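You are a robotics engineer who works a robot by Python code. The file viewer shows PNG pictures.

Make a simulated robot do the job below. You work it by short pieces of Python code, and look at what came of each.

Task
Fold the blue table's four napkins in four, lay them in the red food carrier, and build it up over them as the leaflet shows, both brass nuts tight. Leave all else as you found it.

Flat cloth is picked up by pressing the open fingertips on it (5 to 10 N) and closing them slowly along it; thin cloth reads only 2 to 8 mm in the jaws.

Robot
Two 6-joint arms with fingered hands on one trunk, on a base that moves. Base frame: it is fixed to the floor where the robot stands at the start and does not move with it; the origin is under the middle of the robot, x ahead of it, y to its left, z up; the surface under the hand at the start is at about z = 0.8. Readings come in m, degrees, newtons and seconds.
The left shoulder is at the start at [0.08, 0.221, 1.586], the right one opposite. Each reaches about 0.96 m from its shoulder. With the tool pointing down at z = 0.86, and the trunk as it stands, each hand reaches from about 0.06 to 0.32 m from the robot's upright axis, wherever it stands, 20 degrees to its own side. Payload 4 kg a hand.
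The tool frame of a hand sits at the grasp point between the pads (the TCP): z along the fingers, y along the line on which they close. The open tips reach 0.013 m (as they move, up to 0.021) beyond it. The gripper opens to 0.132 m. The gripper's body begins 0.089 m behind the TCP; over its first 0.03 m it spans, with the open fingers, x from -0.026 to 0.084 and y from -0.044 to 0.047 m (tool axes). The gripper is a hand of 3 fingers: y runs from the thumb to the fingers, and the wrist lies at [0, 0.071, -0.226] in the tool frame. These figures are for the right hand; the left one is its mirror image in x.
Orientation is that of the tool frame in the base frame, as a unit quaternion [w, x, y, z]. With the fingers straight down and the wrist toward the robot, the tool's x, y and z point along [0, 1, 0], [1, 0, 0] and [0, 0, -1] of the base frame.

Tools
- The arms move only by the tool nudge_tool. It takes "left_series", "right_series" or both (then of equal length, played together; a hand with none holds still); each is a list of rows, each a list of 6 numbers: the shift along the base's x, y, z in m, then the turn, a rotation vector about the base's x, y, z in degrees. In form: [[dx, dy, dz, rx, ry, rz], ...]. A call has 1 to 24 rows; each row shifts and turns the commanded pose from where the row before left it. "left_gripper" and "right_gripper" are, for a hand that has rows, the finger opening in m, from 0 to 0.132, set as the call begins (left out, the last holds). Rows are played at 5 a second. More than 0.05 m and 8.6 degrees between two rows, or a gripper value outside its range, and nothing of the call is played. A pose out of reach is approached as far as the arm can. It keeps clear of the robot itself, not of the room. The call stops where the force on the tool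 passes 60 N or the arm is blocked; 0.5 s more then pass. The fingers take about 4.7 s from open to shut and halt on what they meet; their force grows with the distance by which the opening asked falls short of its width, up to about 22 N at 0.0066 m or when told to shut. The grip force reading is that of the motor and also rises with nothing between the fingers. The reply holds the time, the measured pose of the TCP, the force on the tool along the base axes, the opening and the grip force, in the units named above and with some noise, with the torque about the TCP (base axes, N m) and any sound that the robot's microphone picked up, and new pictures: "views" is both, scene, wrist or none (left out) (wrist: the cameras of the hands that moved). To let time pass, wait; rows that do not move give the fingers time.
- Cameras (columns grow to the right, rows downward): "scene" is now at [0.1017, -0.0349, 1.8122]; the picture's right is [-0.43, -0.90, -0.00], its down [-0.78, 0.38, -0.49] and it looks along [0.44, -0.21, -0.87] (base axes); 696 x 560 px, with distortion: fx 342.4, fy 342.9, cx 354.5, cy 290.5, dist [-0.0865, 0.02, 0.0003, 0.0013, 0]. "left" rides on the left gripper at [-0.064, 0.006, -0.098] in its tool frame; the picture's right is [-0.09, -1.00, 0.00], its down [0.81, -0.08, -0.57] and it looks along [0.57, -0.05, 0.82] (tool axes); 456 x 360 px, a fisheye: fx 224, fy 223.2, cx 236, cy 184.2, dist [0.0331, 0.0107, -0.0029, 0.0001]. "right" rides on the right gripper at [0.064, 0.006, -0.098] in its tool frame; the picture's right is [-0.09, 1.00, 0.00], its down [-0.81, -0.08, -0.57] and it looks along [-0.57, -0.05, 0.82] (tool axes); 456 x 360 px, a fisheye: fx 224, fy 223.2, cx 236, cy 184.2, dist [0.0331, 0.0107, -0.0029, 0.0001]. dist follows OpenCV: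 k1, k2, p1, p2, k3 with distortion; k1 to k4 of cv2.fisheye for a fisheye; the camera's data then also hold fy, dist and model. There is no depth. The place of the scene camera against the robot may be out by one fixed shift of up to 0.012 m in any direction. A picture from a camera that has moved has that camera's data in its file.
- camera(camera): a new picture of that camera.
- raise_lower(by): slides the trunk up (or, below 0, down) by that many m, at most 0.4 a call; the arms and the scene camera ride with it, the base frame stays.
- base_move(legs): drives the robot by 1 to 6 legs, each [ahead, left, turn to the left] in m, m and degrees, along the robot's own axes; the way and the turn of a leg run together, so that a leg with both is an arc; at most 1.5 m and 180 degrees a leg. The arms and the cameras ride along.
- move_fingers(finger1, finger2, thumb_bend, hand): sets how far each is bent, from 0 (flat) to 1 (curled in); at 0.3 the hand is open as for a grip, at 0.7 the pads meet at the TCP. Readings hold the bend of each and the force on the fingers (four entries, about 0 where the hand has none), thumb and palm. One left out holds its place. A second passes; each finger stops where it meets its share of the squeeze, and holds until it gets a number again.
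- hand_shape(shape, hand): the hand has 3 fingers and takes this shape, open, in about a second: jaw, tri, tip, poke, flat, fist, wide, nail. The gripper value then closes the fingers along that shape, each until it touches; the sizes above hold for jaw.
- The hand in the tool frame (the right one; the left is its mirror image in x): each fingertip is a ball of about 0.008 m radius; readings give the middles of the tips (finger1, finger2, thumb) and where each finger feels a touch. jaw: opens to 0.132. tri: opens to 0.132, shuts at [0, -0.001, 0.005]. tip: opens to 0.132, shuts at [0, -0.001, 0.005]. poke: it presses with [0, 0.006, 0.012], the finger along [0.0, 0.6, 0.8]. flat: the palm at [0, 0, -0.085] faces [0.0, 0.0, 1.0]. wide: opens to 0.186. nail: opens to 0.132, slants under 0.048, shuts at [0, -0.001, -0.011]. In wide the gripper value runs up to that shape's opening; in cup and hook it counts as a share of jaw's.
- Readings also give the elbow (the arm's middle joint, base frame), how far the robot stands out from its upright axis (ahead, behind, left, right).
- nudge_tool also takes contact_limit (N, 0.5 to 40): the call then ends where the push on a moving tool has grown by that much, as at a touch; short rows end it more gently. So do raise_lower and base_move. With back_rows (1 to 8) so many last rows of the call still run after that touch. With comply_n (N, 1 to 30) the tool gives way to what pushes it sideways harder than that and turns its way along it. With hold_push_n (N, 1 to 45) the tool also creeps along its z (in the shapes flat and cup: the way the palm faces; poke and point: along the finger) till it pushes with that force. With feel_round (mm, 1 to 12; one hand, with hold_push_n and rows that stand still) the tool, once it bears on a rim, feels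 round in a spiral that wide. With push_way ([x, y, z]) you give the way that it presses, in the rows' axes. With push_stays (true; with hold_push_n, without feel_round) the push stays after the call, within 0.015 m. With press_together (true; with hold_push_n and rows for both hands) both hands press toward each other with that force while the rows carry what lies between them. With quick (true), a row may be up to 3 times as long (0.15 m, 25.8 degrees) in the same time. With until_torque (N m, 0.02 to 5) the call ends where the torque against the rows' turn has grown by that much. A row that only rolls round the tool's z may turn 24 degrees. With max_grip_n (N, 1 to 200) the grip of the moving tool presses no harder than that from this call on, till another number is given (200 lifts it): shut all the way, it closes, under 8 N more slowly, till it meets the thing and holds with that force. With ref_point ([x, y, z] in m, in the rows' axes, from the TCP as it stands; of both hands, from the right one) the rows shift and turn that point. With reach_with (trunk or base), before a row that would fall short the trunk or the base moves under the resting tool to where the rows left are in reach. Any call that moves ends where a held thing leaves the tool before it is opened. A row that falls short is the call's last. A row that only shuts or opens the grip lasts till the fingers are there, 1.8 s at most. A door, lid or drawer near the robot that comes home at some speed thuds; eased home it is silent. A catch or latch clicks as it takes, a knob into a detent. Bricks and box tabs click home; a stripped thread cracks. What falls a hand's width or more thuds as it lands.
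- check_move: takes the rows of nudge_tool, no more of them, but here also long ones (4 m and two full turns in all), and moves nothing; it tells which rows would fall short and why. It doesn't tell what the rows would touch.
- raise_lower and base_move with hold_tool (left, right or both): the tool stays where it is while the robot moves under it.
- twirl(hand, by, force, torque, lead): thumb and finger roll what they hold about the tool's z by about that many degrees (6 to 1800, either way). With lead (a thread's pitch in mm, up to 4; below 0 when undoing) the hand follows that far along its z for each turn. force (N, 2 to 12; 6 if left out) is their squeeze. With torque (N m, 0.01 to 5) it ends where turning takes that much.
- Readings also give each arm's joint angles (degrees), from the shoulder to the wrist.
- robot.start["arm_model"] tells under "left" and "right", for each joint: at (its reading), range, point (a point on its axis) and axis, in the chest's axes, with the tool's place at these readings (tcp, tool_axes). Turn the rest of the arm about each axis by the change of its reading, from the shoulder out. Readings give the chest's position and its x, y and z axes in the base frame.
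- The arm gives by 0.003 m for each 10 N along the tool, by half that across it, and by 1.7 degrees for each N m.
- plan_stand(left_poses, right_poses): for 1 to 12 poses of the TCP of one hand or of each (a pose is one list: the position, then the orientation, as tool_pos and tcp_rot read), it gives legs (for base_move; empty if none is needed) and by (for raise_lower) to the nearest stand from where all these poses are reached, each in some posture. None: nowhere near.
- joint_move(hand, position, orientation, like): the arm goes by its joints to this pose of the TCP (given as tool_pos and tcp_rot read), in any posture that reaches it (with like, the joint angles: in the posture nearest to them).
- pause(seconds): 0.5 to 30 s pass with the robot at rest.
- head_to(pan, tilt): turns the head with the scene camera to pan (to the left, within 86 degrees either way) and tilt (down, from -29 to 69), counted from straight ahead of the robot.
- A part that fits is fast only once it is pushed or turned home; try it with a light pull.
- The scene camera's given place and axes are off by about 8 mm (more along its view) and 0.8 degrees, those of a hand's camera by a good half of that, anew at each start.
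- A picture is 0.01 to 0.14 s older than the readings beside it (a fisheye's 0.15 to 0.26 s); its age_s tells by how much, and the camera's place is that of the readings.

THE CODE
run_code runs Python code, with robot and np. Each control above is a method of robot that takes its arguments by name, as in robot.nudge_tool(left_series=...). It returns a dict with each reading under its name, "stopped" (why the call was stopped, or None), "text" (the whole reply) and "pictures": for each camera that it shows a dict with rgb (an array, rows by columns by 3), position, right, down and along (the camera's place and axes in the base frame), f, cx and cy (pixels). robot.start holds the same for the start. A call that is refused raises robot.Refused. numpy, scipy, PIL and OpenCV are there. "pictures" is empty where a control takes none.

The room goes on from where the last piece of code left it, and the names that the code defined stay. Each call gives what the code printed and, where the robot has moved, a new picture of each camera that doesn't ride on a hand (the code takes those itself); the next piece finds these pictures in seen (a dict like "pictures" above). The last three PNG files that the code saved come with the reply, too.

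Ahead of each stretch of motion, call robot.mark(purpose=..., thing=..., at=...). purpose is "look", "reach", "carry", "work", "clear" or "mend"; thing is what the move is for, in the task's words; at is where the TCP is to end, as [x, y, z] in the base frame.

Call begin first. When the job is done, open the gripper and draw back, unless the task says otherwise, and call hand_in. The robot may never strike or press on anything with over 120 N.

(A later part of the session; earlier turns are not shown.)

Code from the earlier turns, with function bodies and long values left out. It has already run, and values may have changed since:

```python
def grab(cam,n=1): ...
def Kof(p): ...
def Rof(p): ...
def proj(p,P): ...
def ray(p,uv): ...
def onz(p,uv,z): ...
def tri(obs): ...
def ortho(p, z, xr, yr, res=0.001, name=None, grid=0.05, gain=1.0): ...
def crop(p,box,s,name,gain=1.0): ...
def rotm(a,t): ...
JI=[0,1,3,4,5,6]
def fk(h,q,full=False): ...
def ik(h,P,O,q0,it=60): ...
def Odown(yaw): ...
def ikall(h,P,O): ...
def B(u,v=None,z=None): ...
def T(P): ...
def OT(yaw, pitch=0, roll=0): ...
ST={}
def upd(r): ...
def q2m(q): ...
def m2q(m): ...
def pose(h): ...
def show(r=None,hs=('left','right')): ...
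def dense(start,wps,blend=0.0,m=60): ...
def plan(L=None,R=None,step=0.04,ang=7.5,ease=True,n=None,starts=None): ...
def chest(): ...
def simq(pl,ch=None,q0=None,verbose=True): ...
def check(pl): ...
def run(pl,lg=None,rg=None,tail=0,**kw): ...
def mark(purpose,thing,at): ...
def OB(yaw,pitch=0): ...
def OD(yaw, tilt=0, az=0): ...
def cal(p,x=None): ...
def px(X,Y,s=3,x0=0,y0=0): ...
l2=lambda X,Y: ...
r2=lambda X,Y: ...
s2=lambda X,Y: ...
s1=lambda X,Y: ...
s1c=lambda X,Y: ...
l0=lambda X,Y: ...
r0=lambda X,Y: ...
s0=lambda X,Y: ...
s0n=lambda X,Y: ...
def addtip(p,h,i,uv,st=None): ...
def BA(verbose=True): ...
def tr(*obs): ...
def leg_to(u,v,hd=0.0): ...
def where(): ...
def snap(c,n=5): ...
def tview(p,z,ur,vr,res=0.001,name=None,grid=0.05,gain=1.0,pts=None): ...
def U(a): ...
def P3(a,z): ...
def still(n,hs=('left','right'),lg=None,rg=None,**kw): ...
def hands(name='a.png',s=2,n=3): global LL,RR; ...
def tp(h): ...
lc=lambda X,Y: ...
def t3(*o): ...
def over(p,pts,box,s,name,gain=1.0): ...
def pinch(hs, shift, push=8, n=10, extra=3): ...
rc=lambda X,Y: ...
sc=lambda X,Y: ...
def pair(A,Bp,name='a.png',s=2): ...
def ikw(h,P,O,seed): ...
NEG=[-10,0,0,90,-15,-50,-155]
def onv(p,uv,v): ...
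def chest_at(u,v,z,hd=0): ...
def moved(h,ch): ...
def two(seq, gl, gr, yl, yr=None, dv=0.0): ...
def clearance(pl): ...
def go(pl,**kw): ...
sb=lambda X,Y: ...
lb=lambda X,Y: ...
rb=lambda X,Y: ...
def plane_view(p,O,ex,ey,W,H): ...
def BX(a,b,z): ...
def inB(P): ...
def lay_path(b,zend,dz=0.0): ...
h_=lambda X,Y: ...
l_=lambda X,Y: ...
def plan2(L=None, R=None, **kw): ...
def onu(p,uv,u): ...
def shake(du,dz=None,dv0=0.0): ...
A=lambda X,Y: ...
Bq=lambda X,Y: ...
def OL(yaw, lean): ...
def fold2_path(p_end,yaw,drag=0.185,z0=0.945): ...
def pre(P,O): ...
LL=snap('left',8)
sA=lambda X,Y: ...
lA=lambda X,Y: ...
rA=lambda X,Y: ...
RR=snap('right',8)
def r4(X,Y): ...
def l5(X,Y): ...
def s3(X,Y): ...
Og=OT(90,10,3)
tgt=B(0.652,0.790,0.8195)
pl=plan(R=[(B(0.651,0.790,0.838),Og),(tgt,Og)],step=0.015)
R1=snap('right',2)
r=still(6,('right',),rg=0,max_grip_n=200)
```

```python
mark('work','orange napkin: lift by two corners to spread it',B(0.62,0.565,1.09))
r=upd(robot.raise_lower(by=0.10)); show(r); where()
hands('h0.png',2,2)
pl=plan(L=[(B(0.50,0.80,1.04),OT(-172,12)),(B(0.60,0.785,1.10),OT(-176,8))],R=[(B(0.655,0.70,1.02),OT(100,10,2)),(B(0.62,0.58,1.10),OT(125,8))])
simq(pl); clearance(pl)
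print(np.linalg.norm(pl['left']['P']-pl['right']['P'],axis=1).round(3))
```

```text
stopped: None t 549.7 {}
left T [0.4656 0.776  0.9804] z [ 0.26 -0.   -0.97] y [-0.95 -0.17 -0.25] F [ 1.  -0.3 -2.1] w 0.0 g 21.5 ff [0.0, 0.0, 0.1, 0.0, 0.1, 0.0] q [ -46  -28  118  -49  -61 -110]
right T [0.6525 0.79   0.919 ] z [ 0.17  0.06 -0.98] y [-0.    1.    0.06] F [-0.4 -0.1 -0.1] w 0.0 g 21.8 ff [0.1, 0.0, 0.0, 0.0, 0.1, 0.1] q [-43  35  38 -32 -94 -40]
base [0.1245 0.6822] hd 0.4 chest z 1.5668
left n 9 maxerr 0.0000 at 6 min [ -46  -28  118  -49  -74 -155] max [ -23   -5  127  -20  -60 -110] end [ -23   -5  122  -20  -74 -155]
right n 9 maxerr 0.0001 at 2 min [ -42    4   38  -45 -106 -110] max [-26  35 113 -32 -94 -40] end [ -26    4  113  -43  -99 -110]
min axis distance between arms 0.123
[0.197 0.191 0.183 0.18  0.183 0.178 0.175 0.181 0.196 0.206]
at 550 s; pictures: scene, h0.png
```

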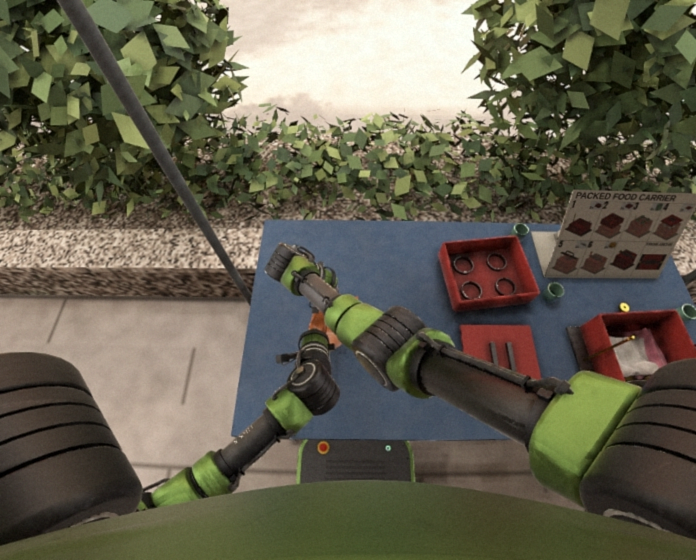

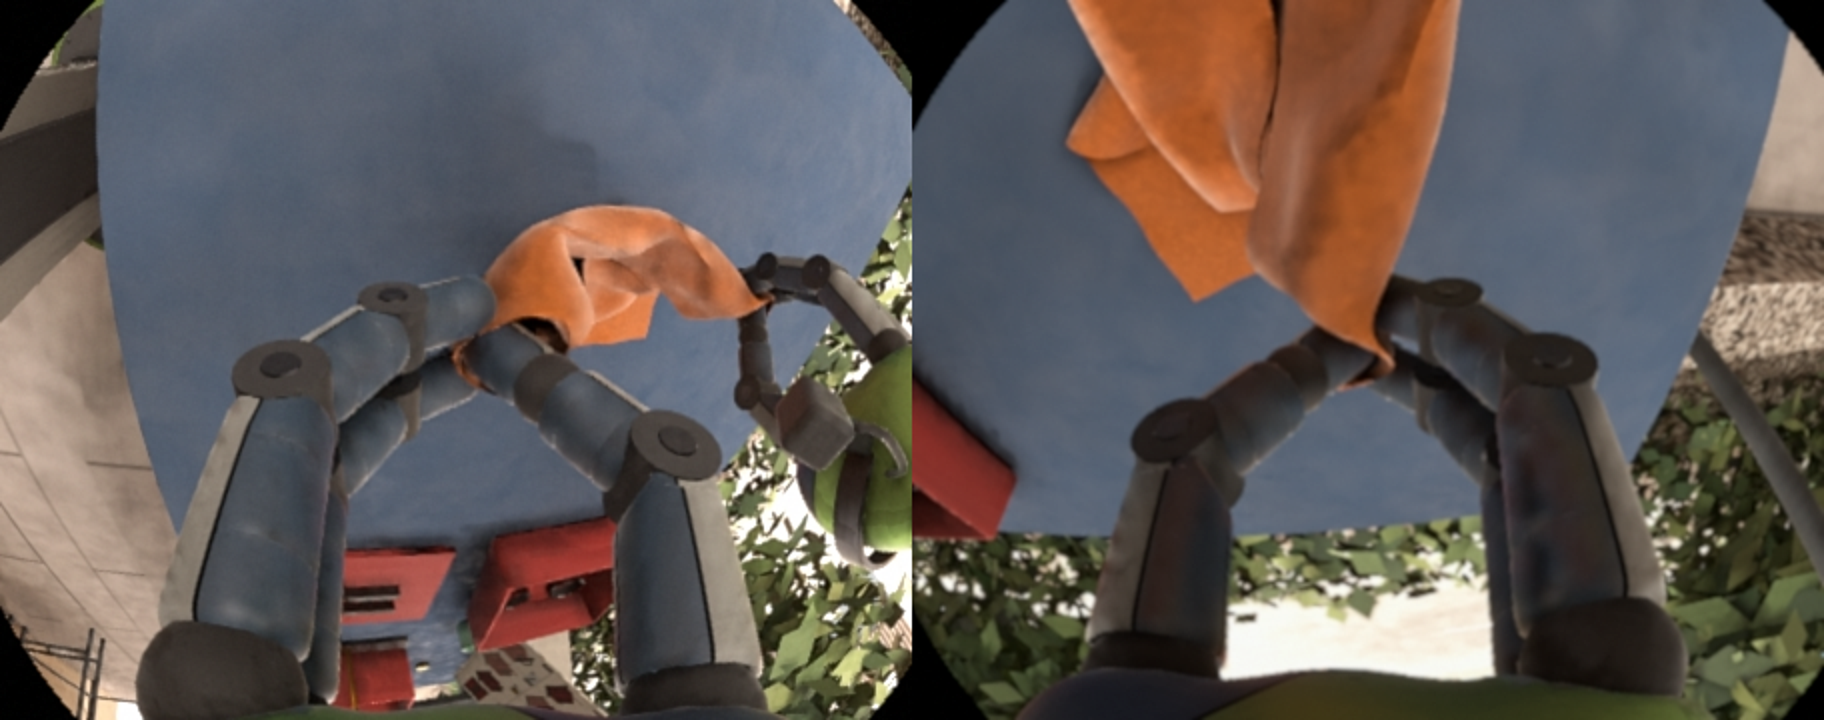

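```python
pl=plan(L=[(B(0.475,0.78,0.985),OT(-172,12)),(B(0.52,0.79,1.04),OT(-174,10,-3)),(B(0.60,0.79,1.10),OT(-176,8,-3))],R=[(B(0.655,0.69,0.99),OT(100,10,4)),(B(0.64,0.615,1.05),OT(115,9,4)),(B(0.61,0.575,1.10),OT(130,8,3))])
c=clearance(pl)
print(np.linalg.norm(pl['left']['P']-pl['right']['P'],axis=1).round(3))
if c>0.135:
    r=go(pl,tail=2); show(r)
    hands('h.png',2,2); S=snap('scene',3); crop(S,(200,200,480,450),4,'s.png')
```

```text
min axis distance between arms 0.134
[0.197 0.193 0.189 0.195 0.199 0.202 0.212 0.206 0.209 0.215]
at 550 s; pictures: none, as the robot has not moved
```

```python
pl=plan(L=[(B(0.47,0.78,0.98),OT(-172,15,-2)),(B(0.51,0.79,1.035),OT(-174,12,-5)),(B(0.60,0.79,1.10),OT(-176,8,-5))],R=[(B(0.655,0.69,0.99),OT(102,8,4)),(B(0.64,0.615,1.05),OT(118,8,5)),(B(0.61,0.575,1.10),OT(132,8,5))])
c=clearance(pl)
print(np.linalg.norm(pl['left']['P']-pl['right']['P'],axis=1).round(3))
if c>0.135:
    r=go(pl,tail=2); show(r)
    hands('h.png',2,2); S=snap('scene',3); crop(S,(200,200,480,450),4,'s.png')
```

```text
min axis distance between arms 0.138
[0.197 0.193 0.191 0.196 0.205 0.206 0.213 0.213 0.207 0.211 0.215]
left n 10 maxerr 0.0001 at 3 min [ -46  -29  118  -49  -72 -156] max [ -20   -6  126  -14  -55 -110] end [ -20   -6  124  -14  -72 -156]
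right n 10 maxerr 0.0002 at 2 min [ -42    0   38  -40 -101 -115] max [-23  35 118 -32 -94 -40] end [ -23    0  118  -36  -94 -115]
stopped: None t 552.1 {'left_mean force': [-6.02, -19.32, -1.04], 'right_mean force': [6.69, 19.57, -1.34], "left joints allow a turn about the tool's z of": [10.0, -70.0], "right joints allow a turn about the tool's z of": [30.0, -50.0]}
left T [0.5993 0.7832 1.1013] z [ 0.14 -0.11 -0.98] y [-0.99 -0.07 -0.13] F [ -2.4 -21.3  -0.7] w 0.0 g 22.1 ff [0.0, 0.1, 0.1, 0.1, 0.1, 0.0] q [ -20   -7  124  -13  -71 -156]
right T [0.611  0.5802 1.1024] z [ 0.15  0.1  -0.98] y [-0.65  0.76 -0.02] F [ 3.  21.6 -0.9] w 0.0 g 21.9 ff [0.0, 0.0, 0.0, 0.1, 0.0, 0.0] q [ -24    1  118  -37  -94 -114]
at 554 s; pictures: scene, h.png, s.png
```

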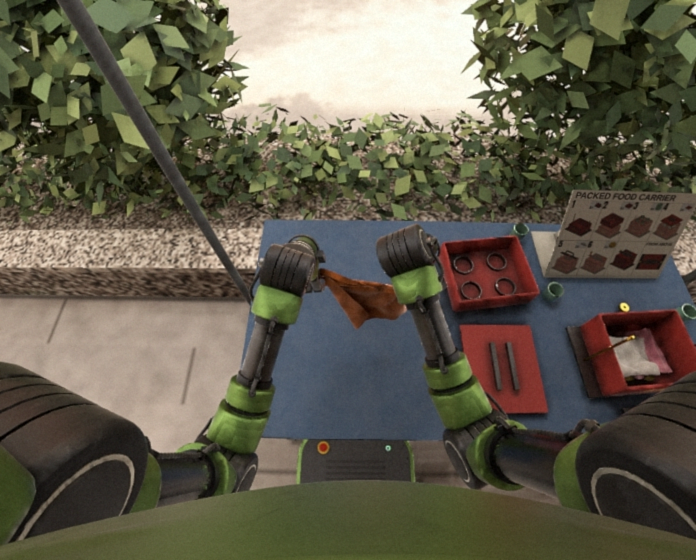

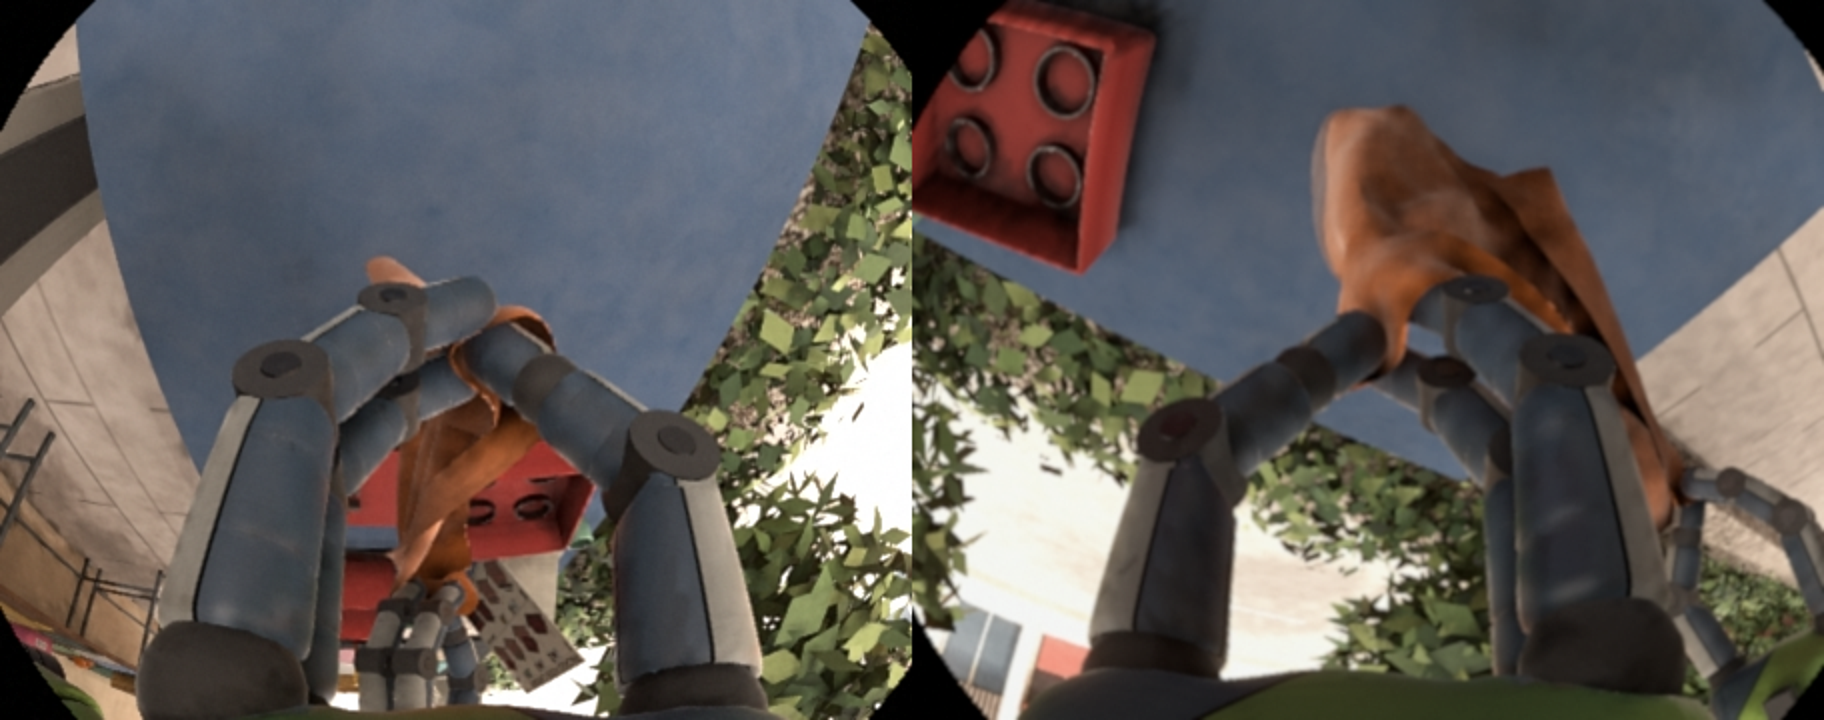

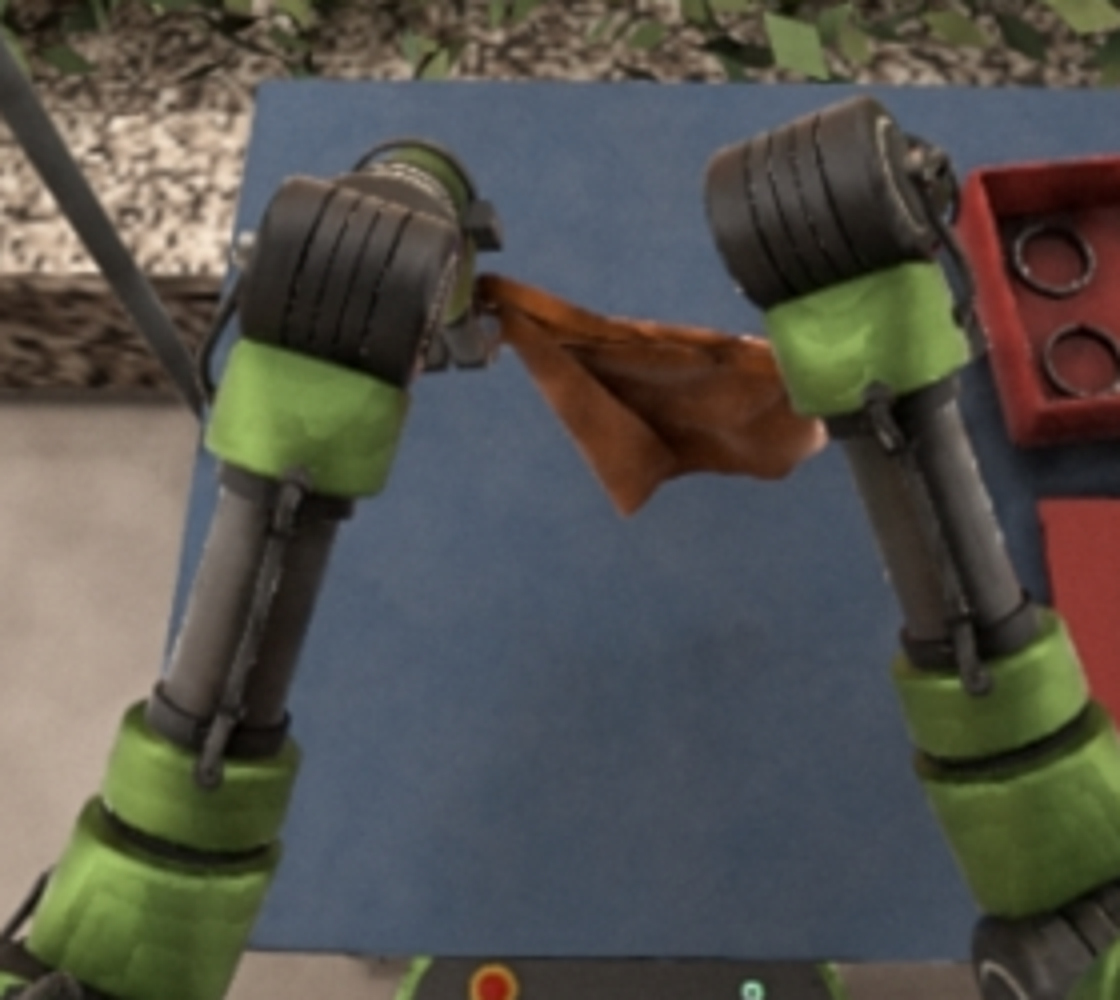

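```python
d=B(0,0.005,0)
r=upd(robot.nudge_tool(left_series=[list(-d)+[0,0,0]]*2+[[0]*6]*3,right_series=[list(d)+[0,0,0]]*2+[[0]*6]*3)); show(r)
hands('h.png',2,3); S=snap('scene',4); crop(S,(290,230,440,360),8,'s.png',gain=1.4)
crop(RR,(170,30,420,290),4,'r2.png',gain=1.4)
```

```text
stopped: None t 554.8 {'left_mean force': [-2.59, -7.15, -1.3], 'right_mean force': [3.15, 7.9, -1.67], "left joints allow a turn about the tool's z of": [10.0, -70.0], "right joints allow a turn about the tool's z of": [30.0, -50.0]}
left T [0.5998 0.7781 1.1013] z [ 0.14 -0.09 -0.99] y [-0.99 -0.07 -0.13] F [-1.3 -6.9 -1.5] w 0.0 g 21.3 ff [0.1, 0.1, 0.1, 0.1, 0.0, 0.0] q [ -21   -6  124  -14  -72 -155]
right T [0.6097 0.5852 1.1018] z [ 0.14  0.09 -0.99] y [-0.65  0.76 -0.03] F [ 1.4  8.  -1.5] w 0.0 g 22.5 ff [0.0, 0.1, 0.0, 0.0, 0.1, 0.1] q [ -25    1  118  -37  -95 -114]
at 556 s; pictures: scene, h.png, s.png, r2.png
```

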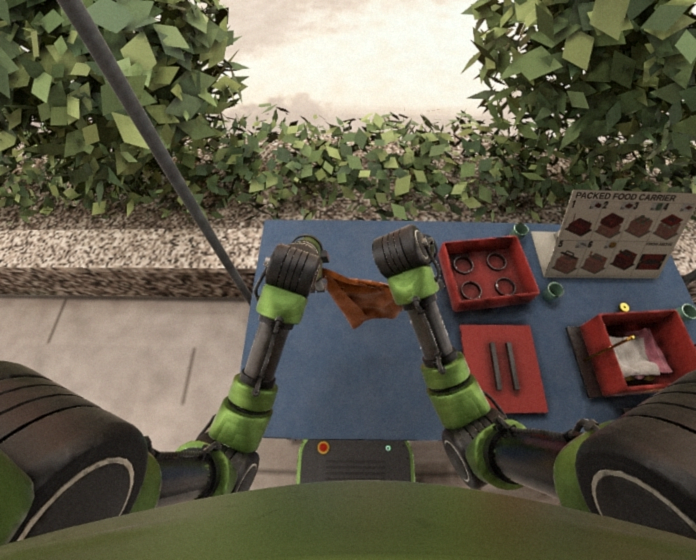

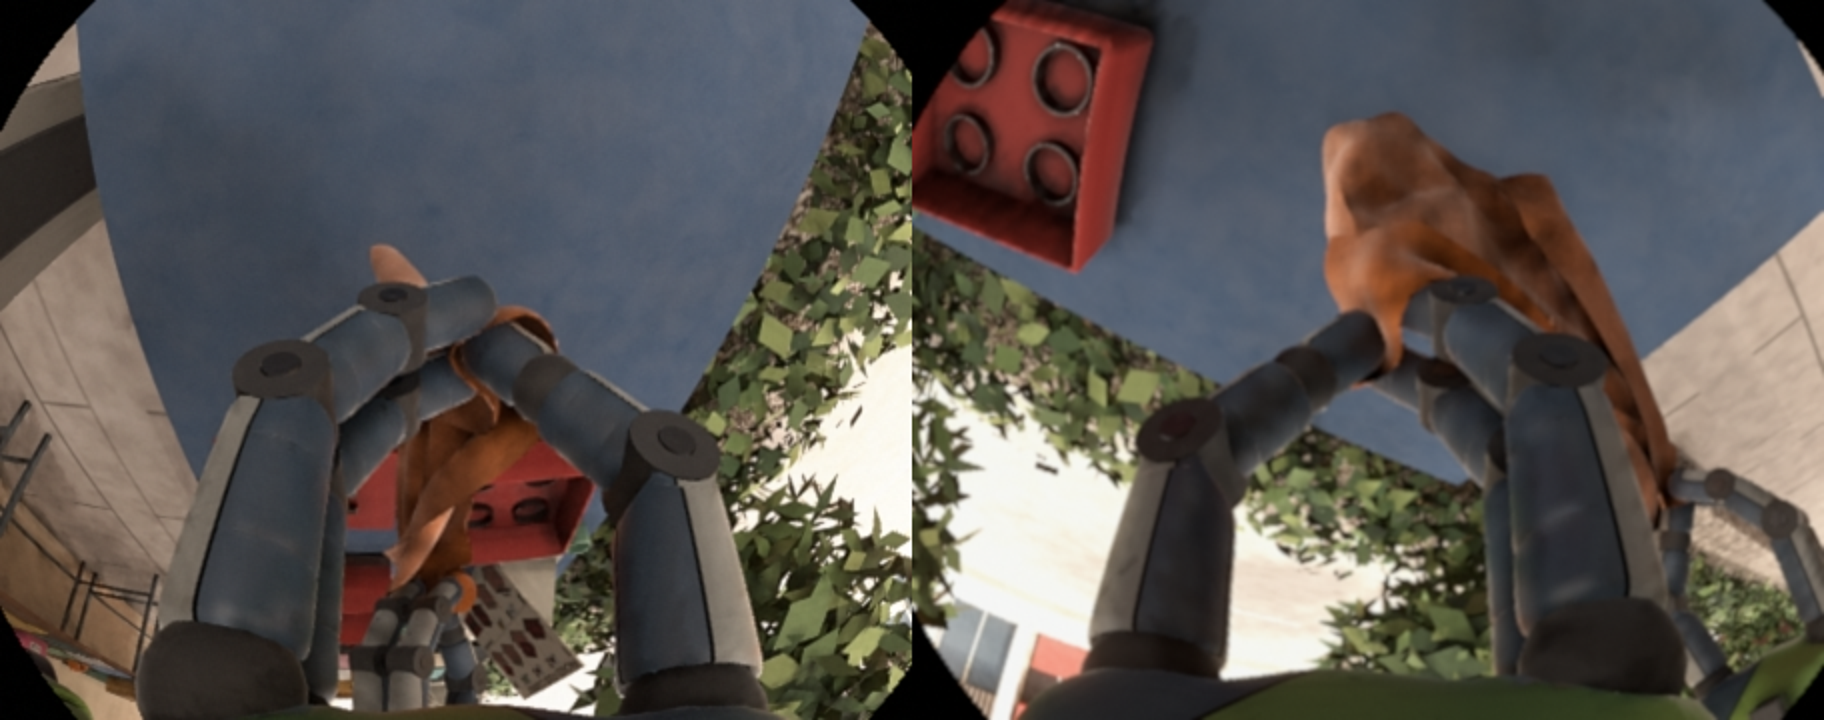

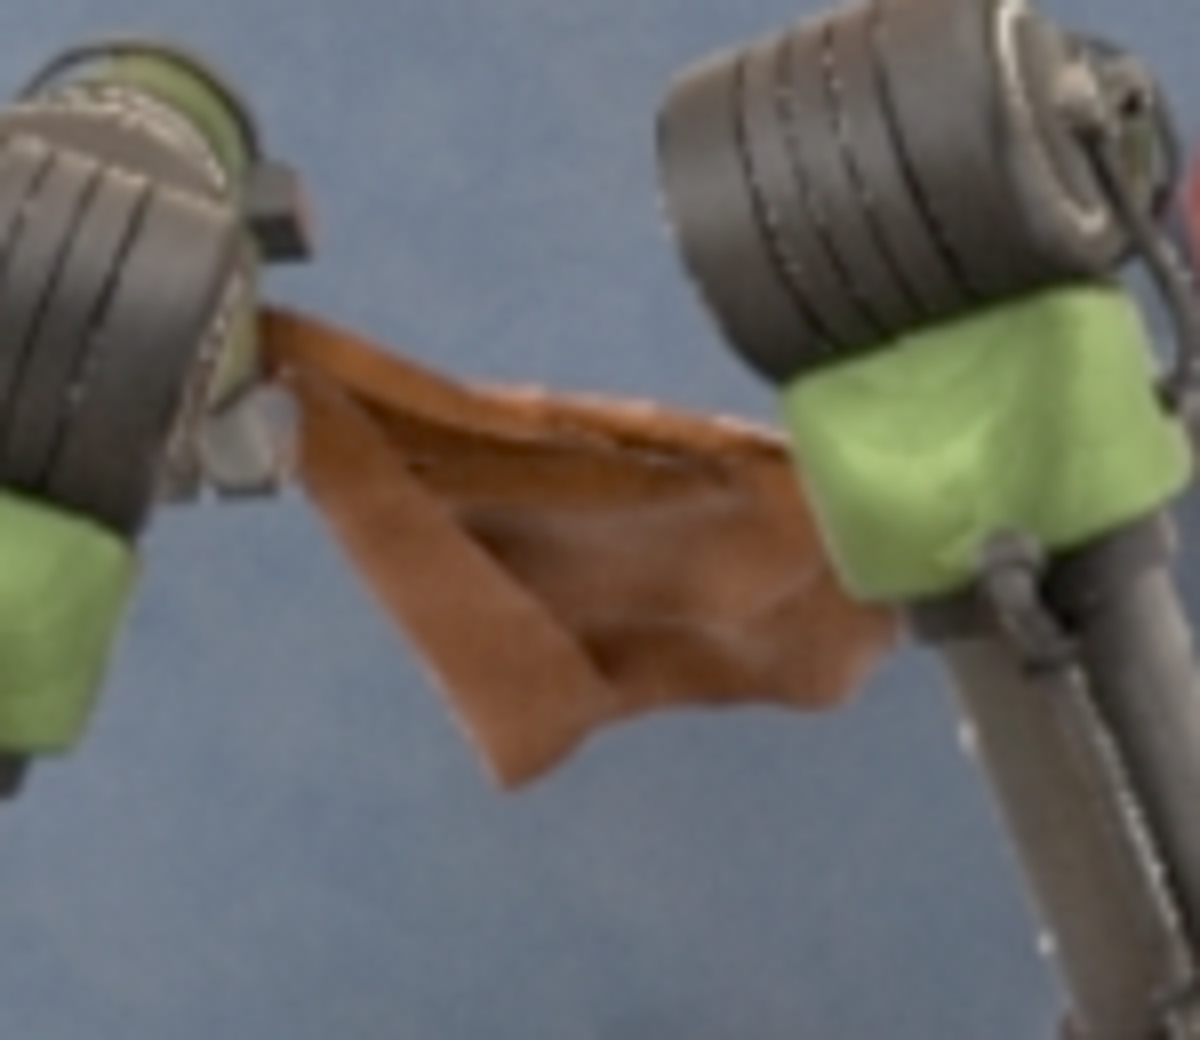

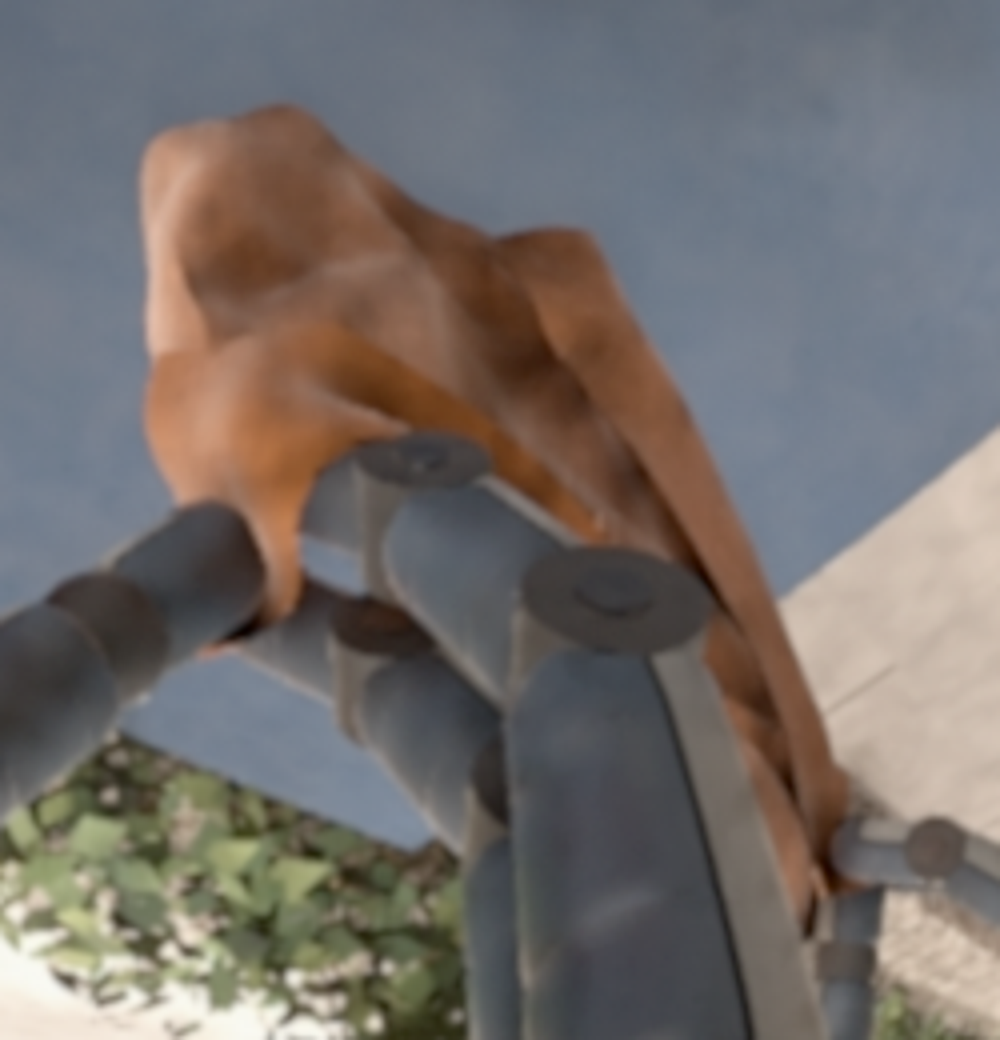

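```python
hands('h.png',2,3); S=snap('scene',4); crop(S,(290,230,440,360),8,'s.png',gain=1.4)
crop(RR,(170,30,420,290),4,'r2.png',gain=1.4)
s8=lambda X,Y: px(X,Y,8,290,230); r4=lambda X,Y: px(X,Y,4,170,30)
print(t3((S,s8(510,790)),(RR,r4(590,232)),(LL,px(375,245,2))))
print(t3((S,s8(835,705)),(RR,r4(290,103))))
print(t3((S,s8(900,630)),(RR,r4(160,135))))
```

```text
(array([0.5627, 0.6978, 0.8794]), [0.0029, 0.0032, 0.0014])
(array([0.5891, 0.582 , 0.9008]), [0.0023, 0.0023])
(array([0.6263, 0.5553, 0.8829]), [0.0022, 0.0022])
at 556 s; pictures: h.png, s.png, r2.png
```

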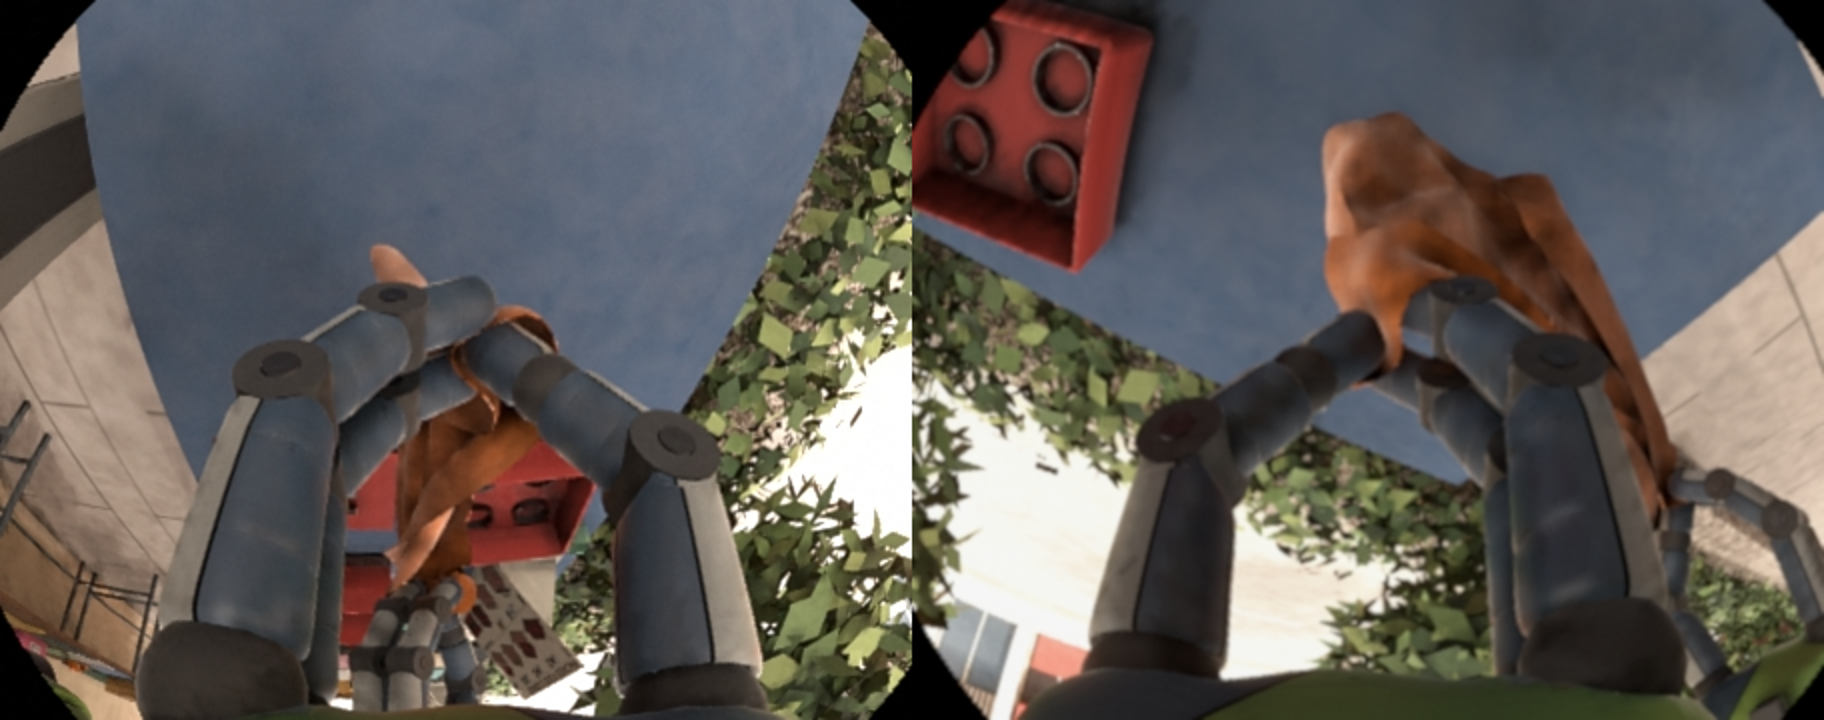

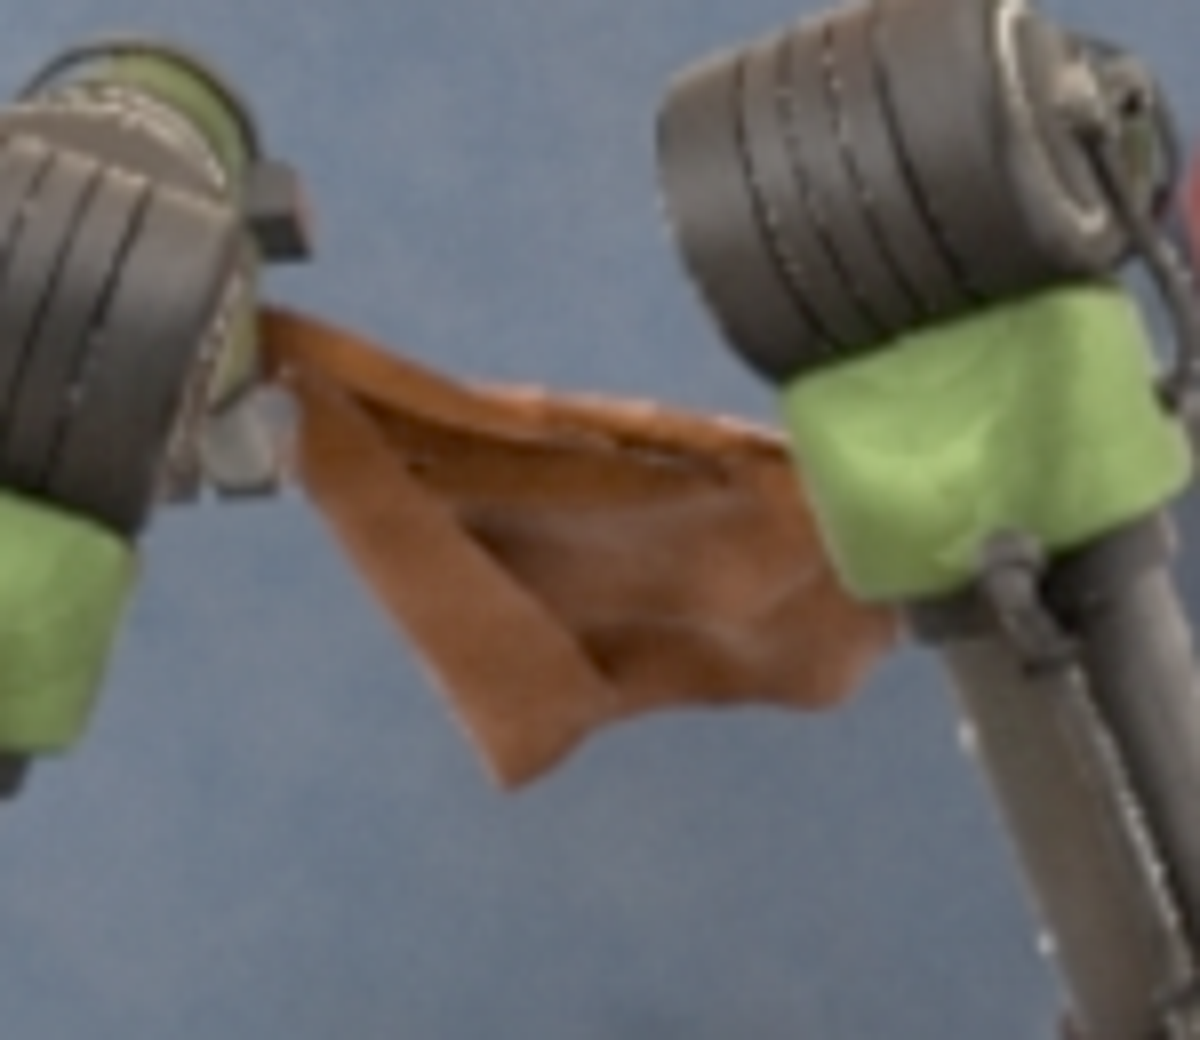

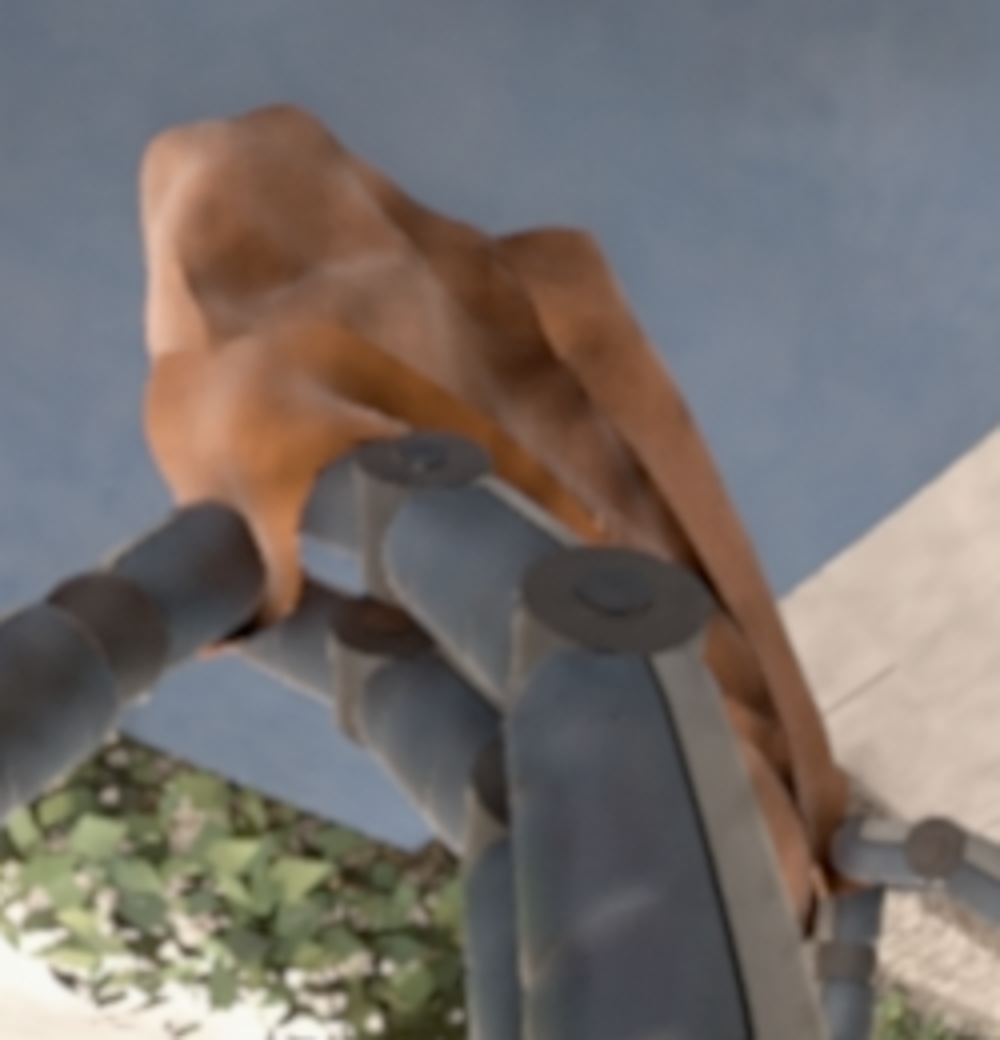

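```python
cp,cR=chest(); ch=(cp,cR)
def track(h,P,yaws,pitch,roll):
    q=np.array(ST[h+'_joint angles'],float); out=[]
    for y in yaws:
        q,e=ik(h,cR.T@(P-cp),cR.T@OT(y,pitch,roll),q,60); out.append((y,round(e,3),q[JI].round().astype(int).tolist()))
    return out
for P in ((0.55,0.78,1.09),(0.55,0.83,1.09),(0.45,0.75,0.95),(0.37,0.70,0.84)):
    for pr in ((8,-5),(25,-5),(25,-15),(10,-20)):
        o=track('left',B(*P),range(-176,-245,-10),*pr); ok=[x for x in o if x[1]<0.002 and x[2][5]>-169]
        print('L',P,pr,ok[-1] if ok else None)
for P in ((0.66,0.60,1.09),(0.66,0.65,1.09),(0.56,0.56,0.95),(0.47,0.52,0.84)):
    for pr in ((8,5),(25,5),(35,5)):
        o=track('right',B(*P),range(130,-5,-10),*pr); ok=[x for x in o if x[1]<0.002 and x[2][4]>-112]
        print('R',P,pr,ok[-1] if ok else None)
```

```text
L (0.55, 0.78, 1.09) (8, -5) (-186, np.float64(0.0), [-22, -14, 129, -10, -67, -162])
L (0.55, 0.78, 1.09) (25, -5) (-196, np.float64(0.0), [-26, -25, 130, -16, -41, -165])
L (0.55, 0.78, 1.09) (25, -15) (-186, np.float64(0.0), [-22, -27, 130, -16, -38, -150])
L (0.55, 0.78, 1.09) (10, -20) (-186, np.float64(0.0), [-12, -19, 130, 9, -57, -167])
L (0.55, 0.83, 1.09) (8, -5) (-176, np.float64(0.0), [-15, -16, 131, -11, -68, -159])
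L (0.55, 0.83, 1.09) (25, -5) (-186, np.float64(0.0), [-16, -28, 132, -13, -40, -163])
L (0.55, 0.83, 1.09) (25, -15) (-176, np.float64(0.0), [-11, -29, 132, -10, -39, -151])
L (0.55, 0.83, 1.09) (10, -20) (-176, np.float64(0.0), [-3, -20, 131, 10, -60, -165])
L (0.45, 0.75, 0.95) (8, -5) (-206, np.float64(0.0), [-35, -29, 115, -10, -38, -166])
L (0.45, 0.75, 0.95) (25, -5) (-216, np.float64(0.0), [-44, -35, 112, -46, -21, -140])
L (0.45, 0.75, 0.95) (25, -15) (-216, np.float64(0.0), [-35, -37, 111, -26, -6, -155])
L (0.45, 0.75, 0.95) (10, -20) (-196, np.float64(0.0), [-25, -33, 114, 6, -24, -167])
L (0.37, 0.7, 0.84) (8, -5) (-226, np.float64(0.0), [-57, -27, 95, -28, -22, -149])
L (0.37, 0.7, 0.84) (25, -5) (-236, np.float64(0.0), [-74, -28, 90, -80, -28, -105])
L (0.37, 0.7, 0.84) (25, -15) (-236, np.float64(0.0), [-69, -30, 87, -110, -23, -71])
L (0.37, 0.7, 0.84) (10, -20) (-236, np.float64(0.0), [-41, -30, 91, -88, 14, -97])
R (0.66, 0.6, 1.09) (8, 5) (100, np.float64(0.0), [-24, 14, 100, -40, -111, -88])
R (0.66, 0.6, 1.09) (25, 5) (90, np.float64(0.0), [-27, 6, 107, -44, -106, -68])
R (0.66, 0.6, 1.09) (35, 5) (70, np.float64(0.0), [-27, 4, 109, -39, -109, -44])
R (0.66, 0.65, 1.09) (8, 5) (110, np.float64(0.0), [-29, 15, 98, -41, -107, -91])
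R (0.66, 0.65, 1.09) (25, 5) (90, np.float64(0.0), [-33, 10, 102, -44, -109, -63])
R (0.66, 0.65, 1.09) (35, 5) (80, np.float64(0.0), [-35, 7, 104, -44, -108, -47])
R (0.56, 0.56, 0.95) (8, 5) (80, np.float64(0.0), [-23, -2, 97, -33, -107, -60])
R (0.56, 0.56, 0.95) (25, 5) (0, np.float64(0.0), [-12, -7, 102, 8, -109, 14])
R (0.56, 0.56, 0.95) (35, 5) (0, np.float64(0.0), [-14, -13, 106, 6, -97, 15])
R (0.47, 0.52, 0.84) (8, 5) (0, np.float64(0.0), [-6, -8, 84, 8, -108, 5])
R (0.47, 0.52, 0.84) (25, 5) (0, np.float64(0.0), [-8, -18, 93, 7, -89, 6])
R (0.47, 0.52, 0.84) (35, 5) (0, np.float64(0.0), [-10, -23, 95, 6, -76, 8])
at 556 s; pictures: none, as the robot has not moved
```

```python
mark('work','orange napkin: untwist and spread it',B(0.642,0.612,1.07))
pl=plan(L=[(B(0.538,0.780,1.07),OT(-195,24,-6))],R=[(B(0.638,0.613,1.07),OT(76,28,9))])
c=clearance(pl)
print(np.linalg.norm(pl['left']['P']-pl['right']['P'],axis=1).round(3)); simq(pl)
if c>0.135:
    r=go(pl,tail=3); show(r)
    hands('h.png',2,2); S=snap('scene',4); crop(S,(280,220,440,360),7,'s.png',gain=1.4)
```

```text
min axis distance between arms 0.179
[0.193 0.192 0.19  0.189 0.188 0.188 0.189 0.191 0.193 0.195]
left n 9 maxerr 0.0002 at 9 min [ -26  -27  123  -18  -72 -160] max [ -21   -6  128  -14  -39 -155] end [ -26  -27  128  -18  -39 -160]
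right n 9 maxerr 0.0000 at 0 min [ -27    1  108  -39 -110 -114] max [-25   3 117 -35 -95 -50] end [ -27    3  108  -35 -110  -50]
left n 9 maxerr 0.0002 at 9 min [ -26  -27  123  -18  -72 -160] max [ -21   -6  128  -14  -39 -155] end [ -26  -27  128  -18  -39 -160]
right n 9 maxerr 0.0000 at 0 min [ -27    1  108  -39 -110 -114] max [-25   3 117 -35 -95 -50] end [ -27    3  108  -35 -110  -50]
stopped: None t 558.8 {'left_mean force': [1.29, -0.5, -2.32], 'right_mean force': [-0.02, 0.21, -2.03], "left joints allow a turn about the tool's z of": [0.0, -110.0], "right joints allow a turn about the tool's z of": [10.0, -120.0]}
left T [0.5381 0.7814 1.0686] z [ 0.41 -0.09 -0.91] y [-0.88  0.21 -0.42] F [ 1.6 -0.1 -2.1] w 0.0 g 21.6 ff [0.0, 0.1, 0.0, 0.0, 0.0, 0.0] q [ -26  -27  128  -19  -39 -160]
right T [0.6377 0.6125 1.0688] z [ 0.47  0.14 -0.87] y [0.21 0.94 0.26] F [ 0.1  0.  -2. ] w 0.0 g 22.2 ff [0.0, 0.0, 0.0, 0.1, 0.0, 0.0] q [ -28    3  108  -36 -110  -50]
at 559 s; pictures: scene, h.png, s.png
```

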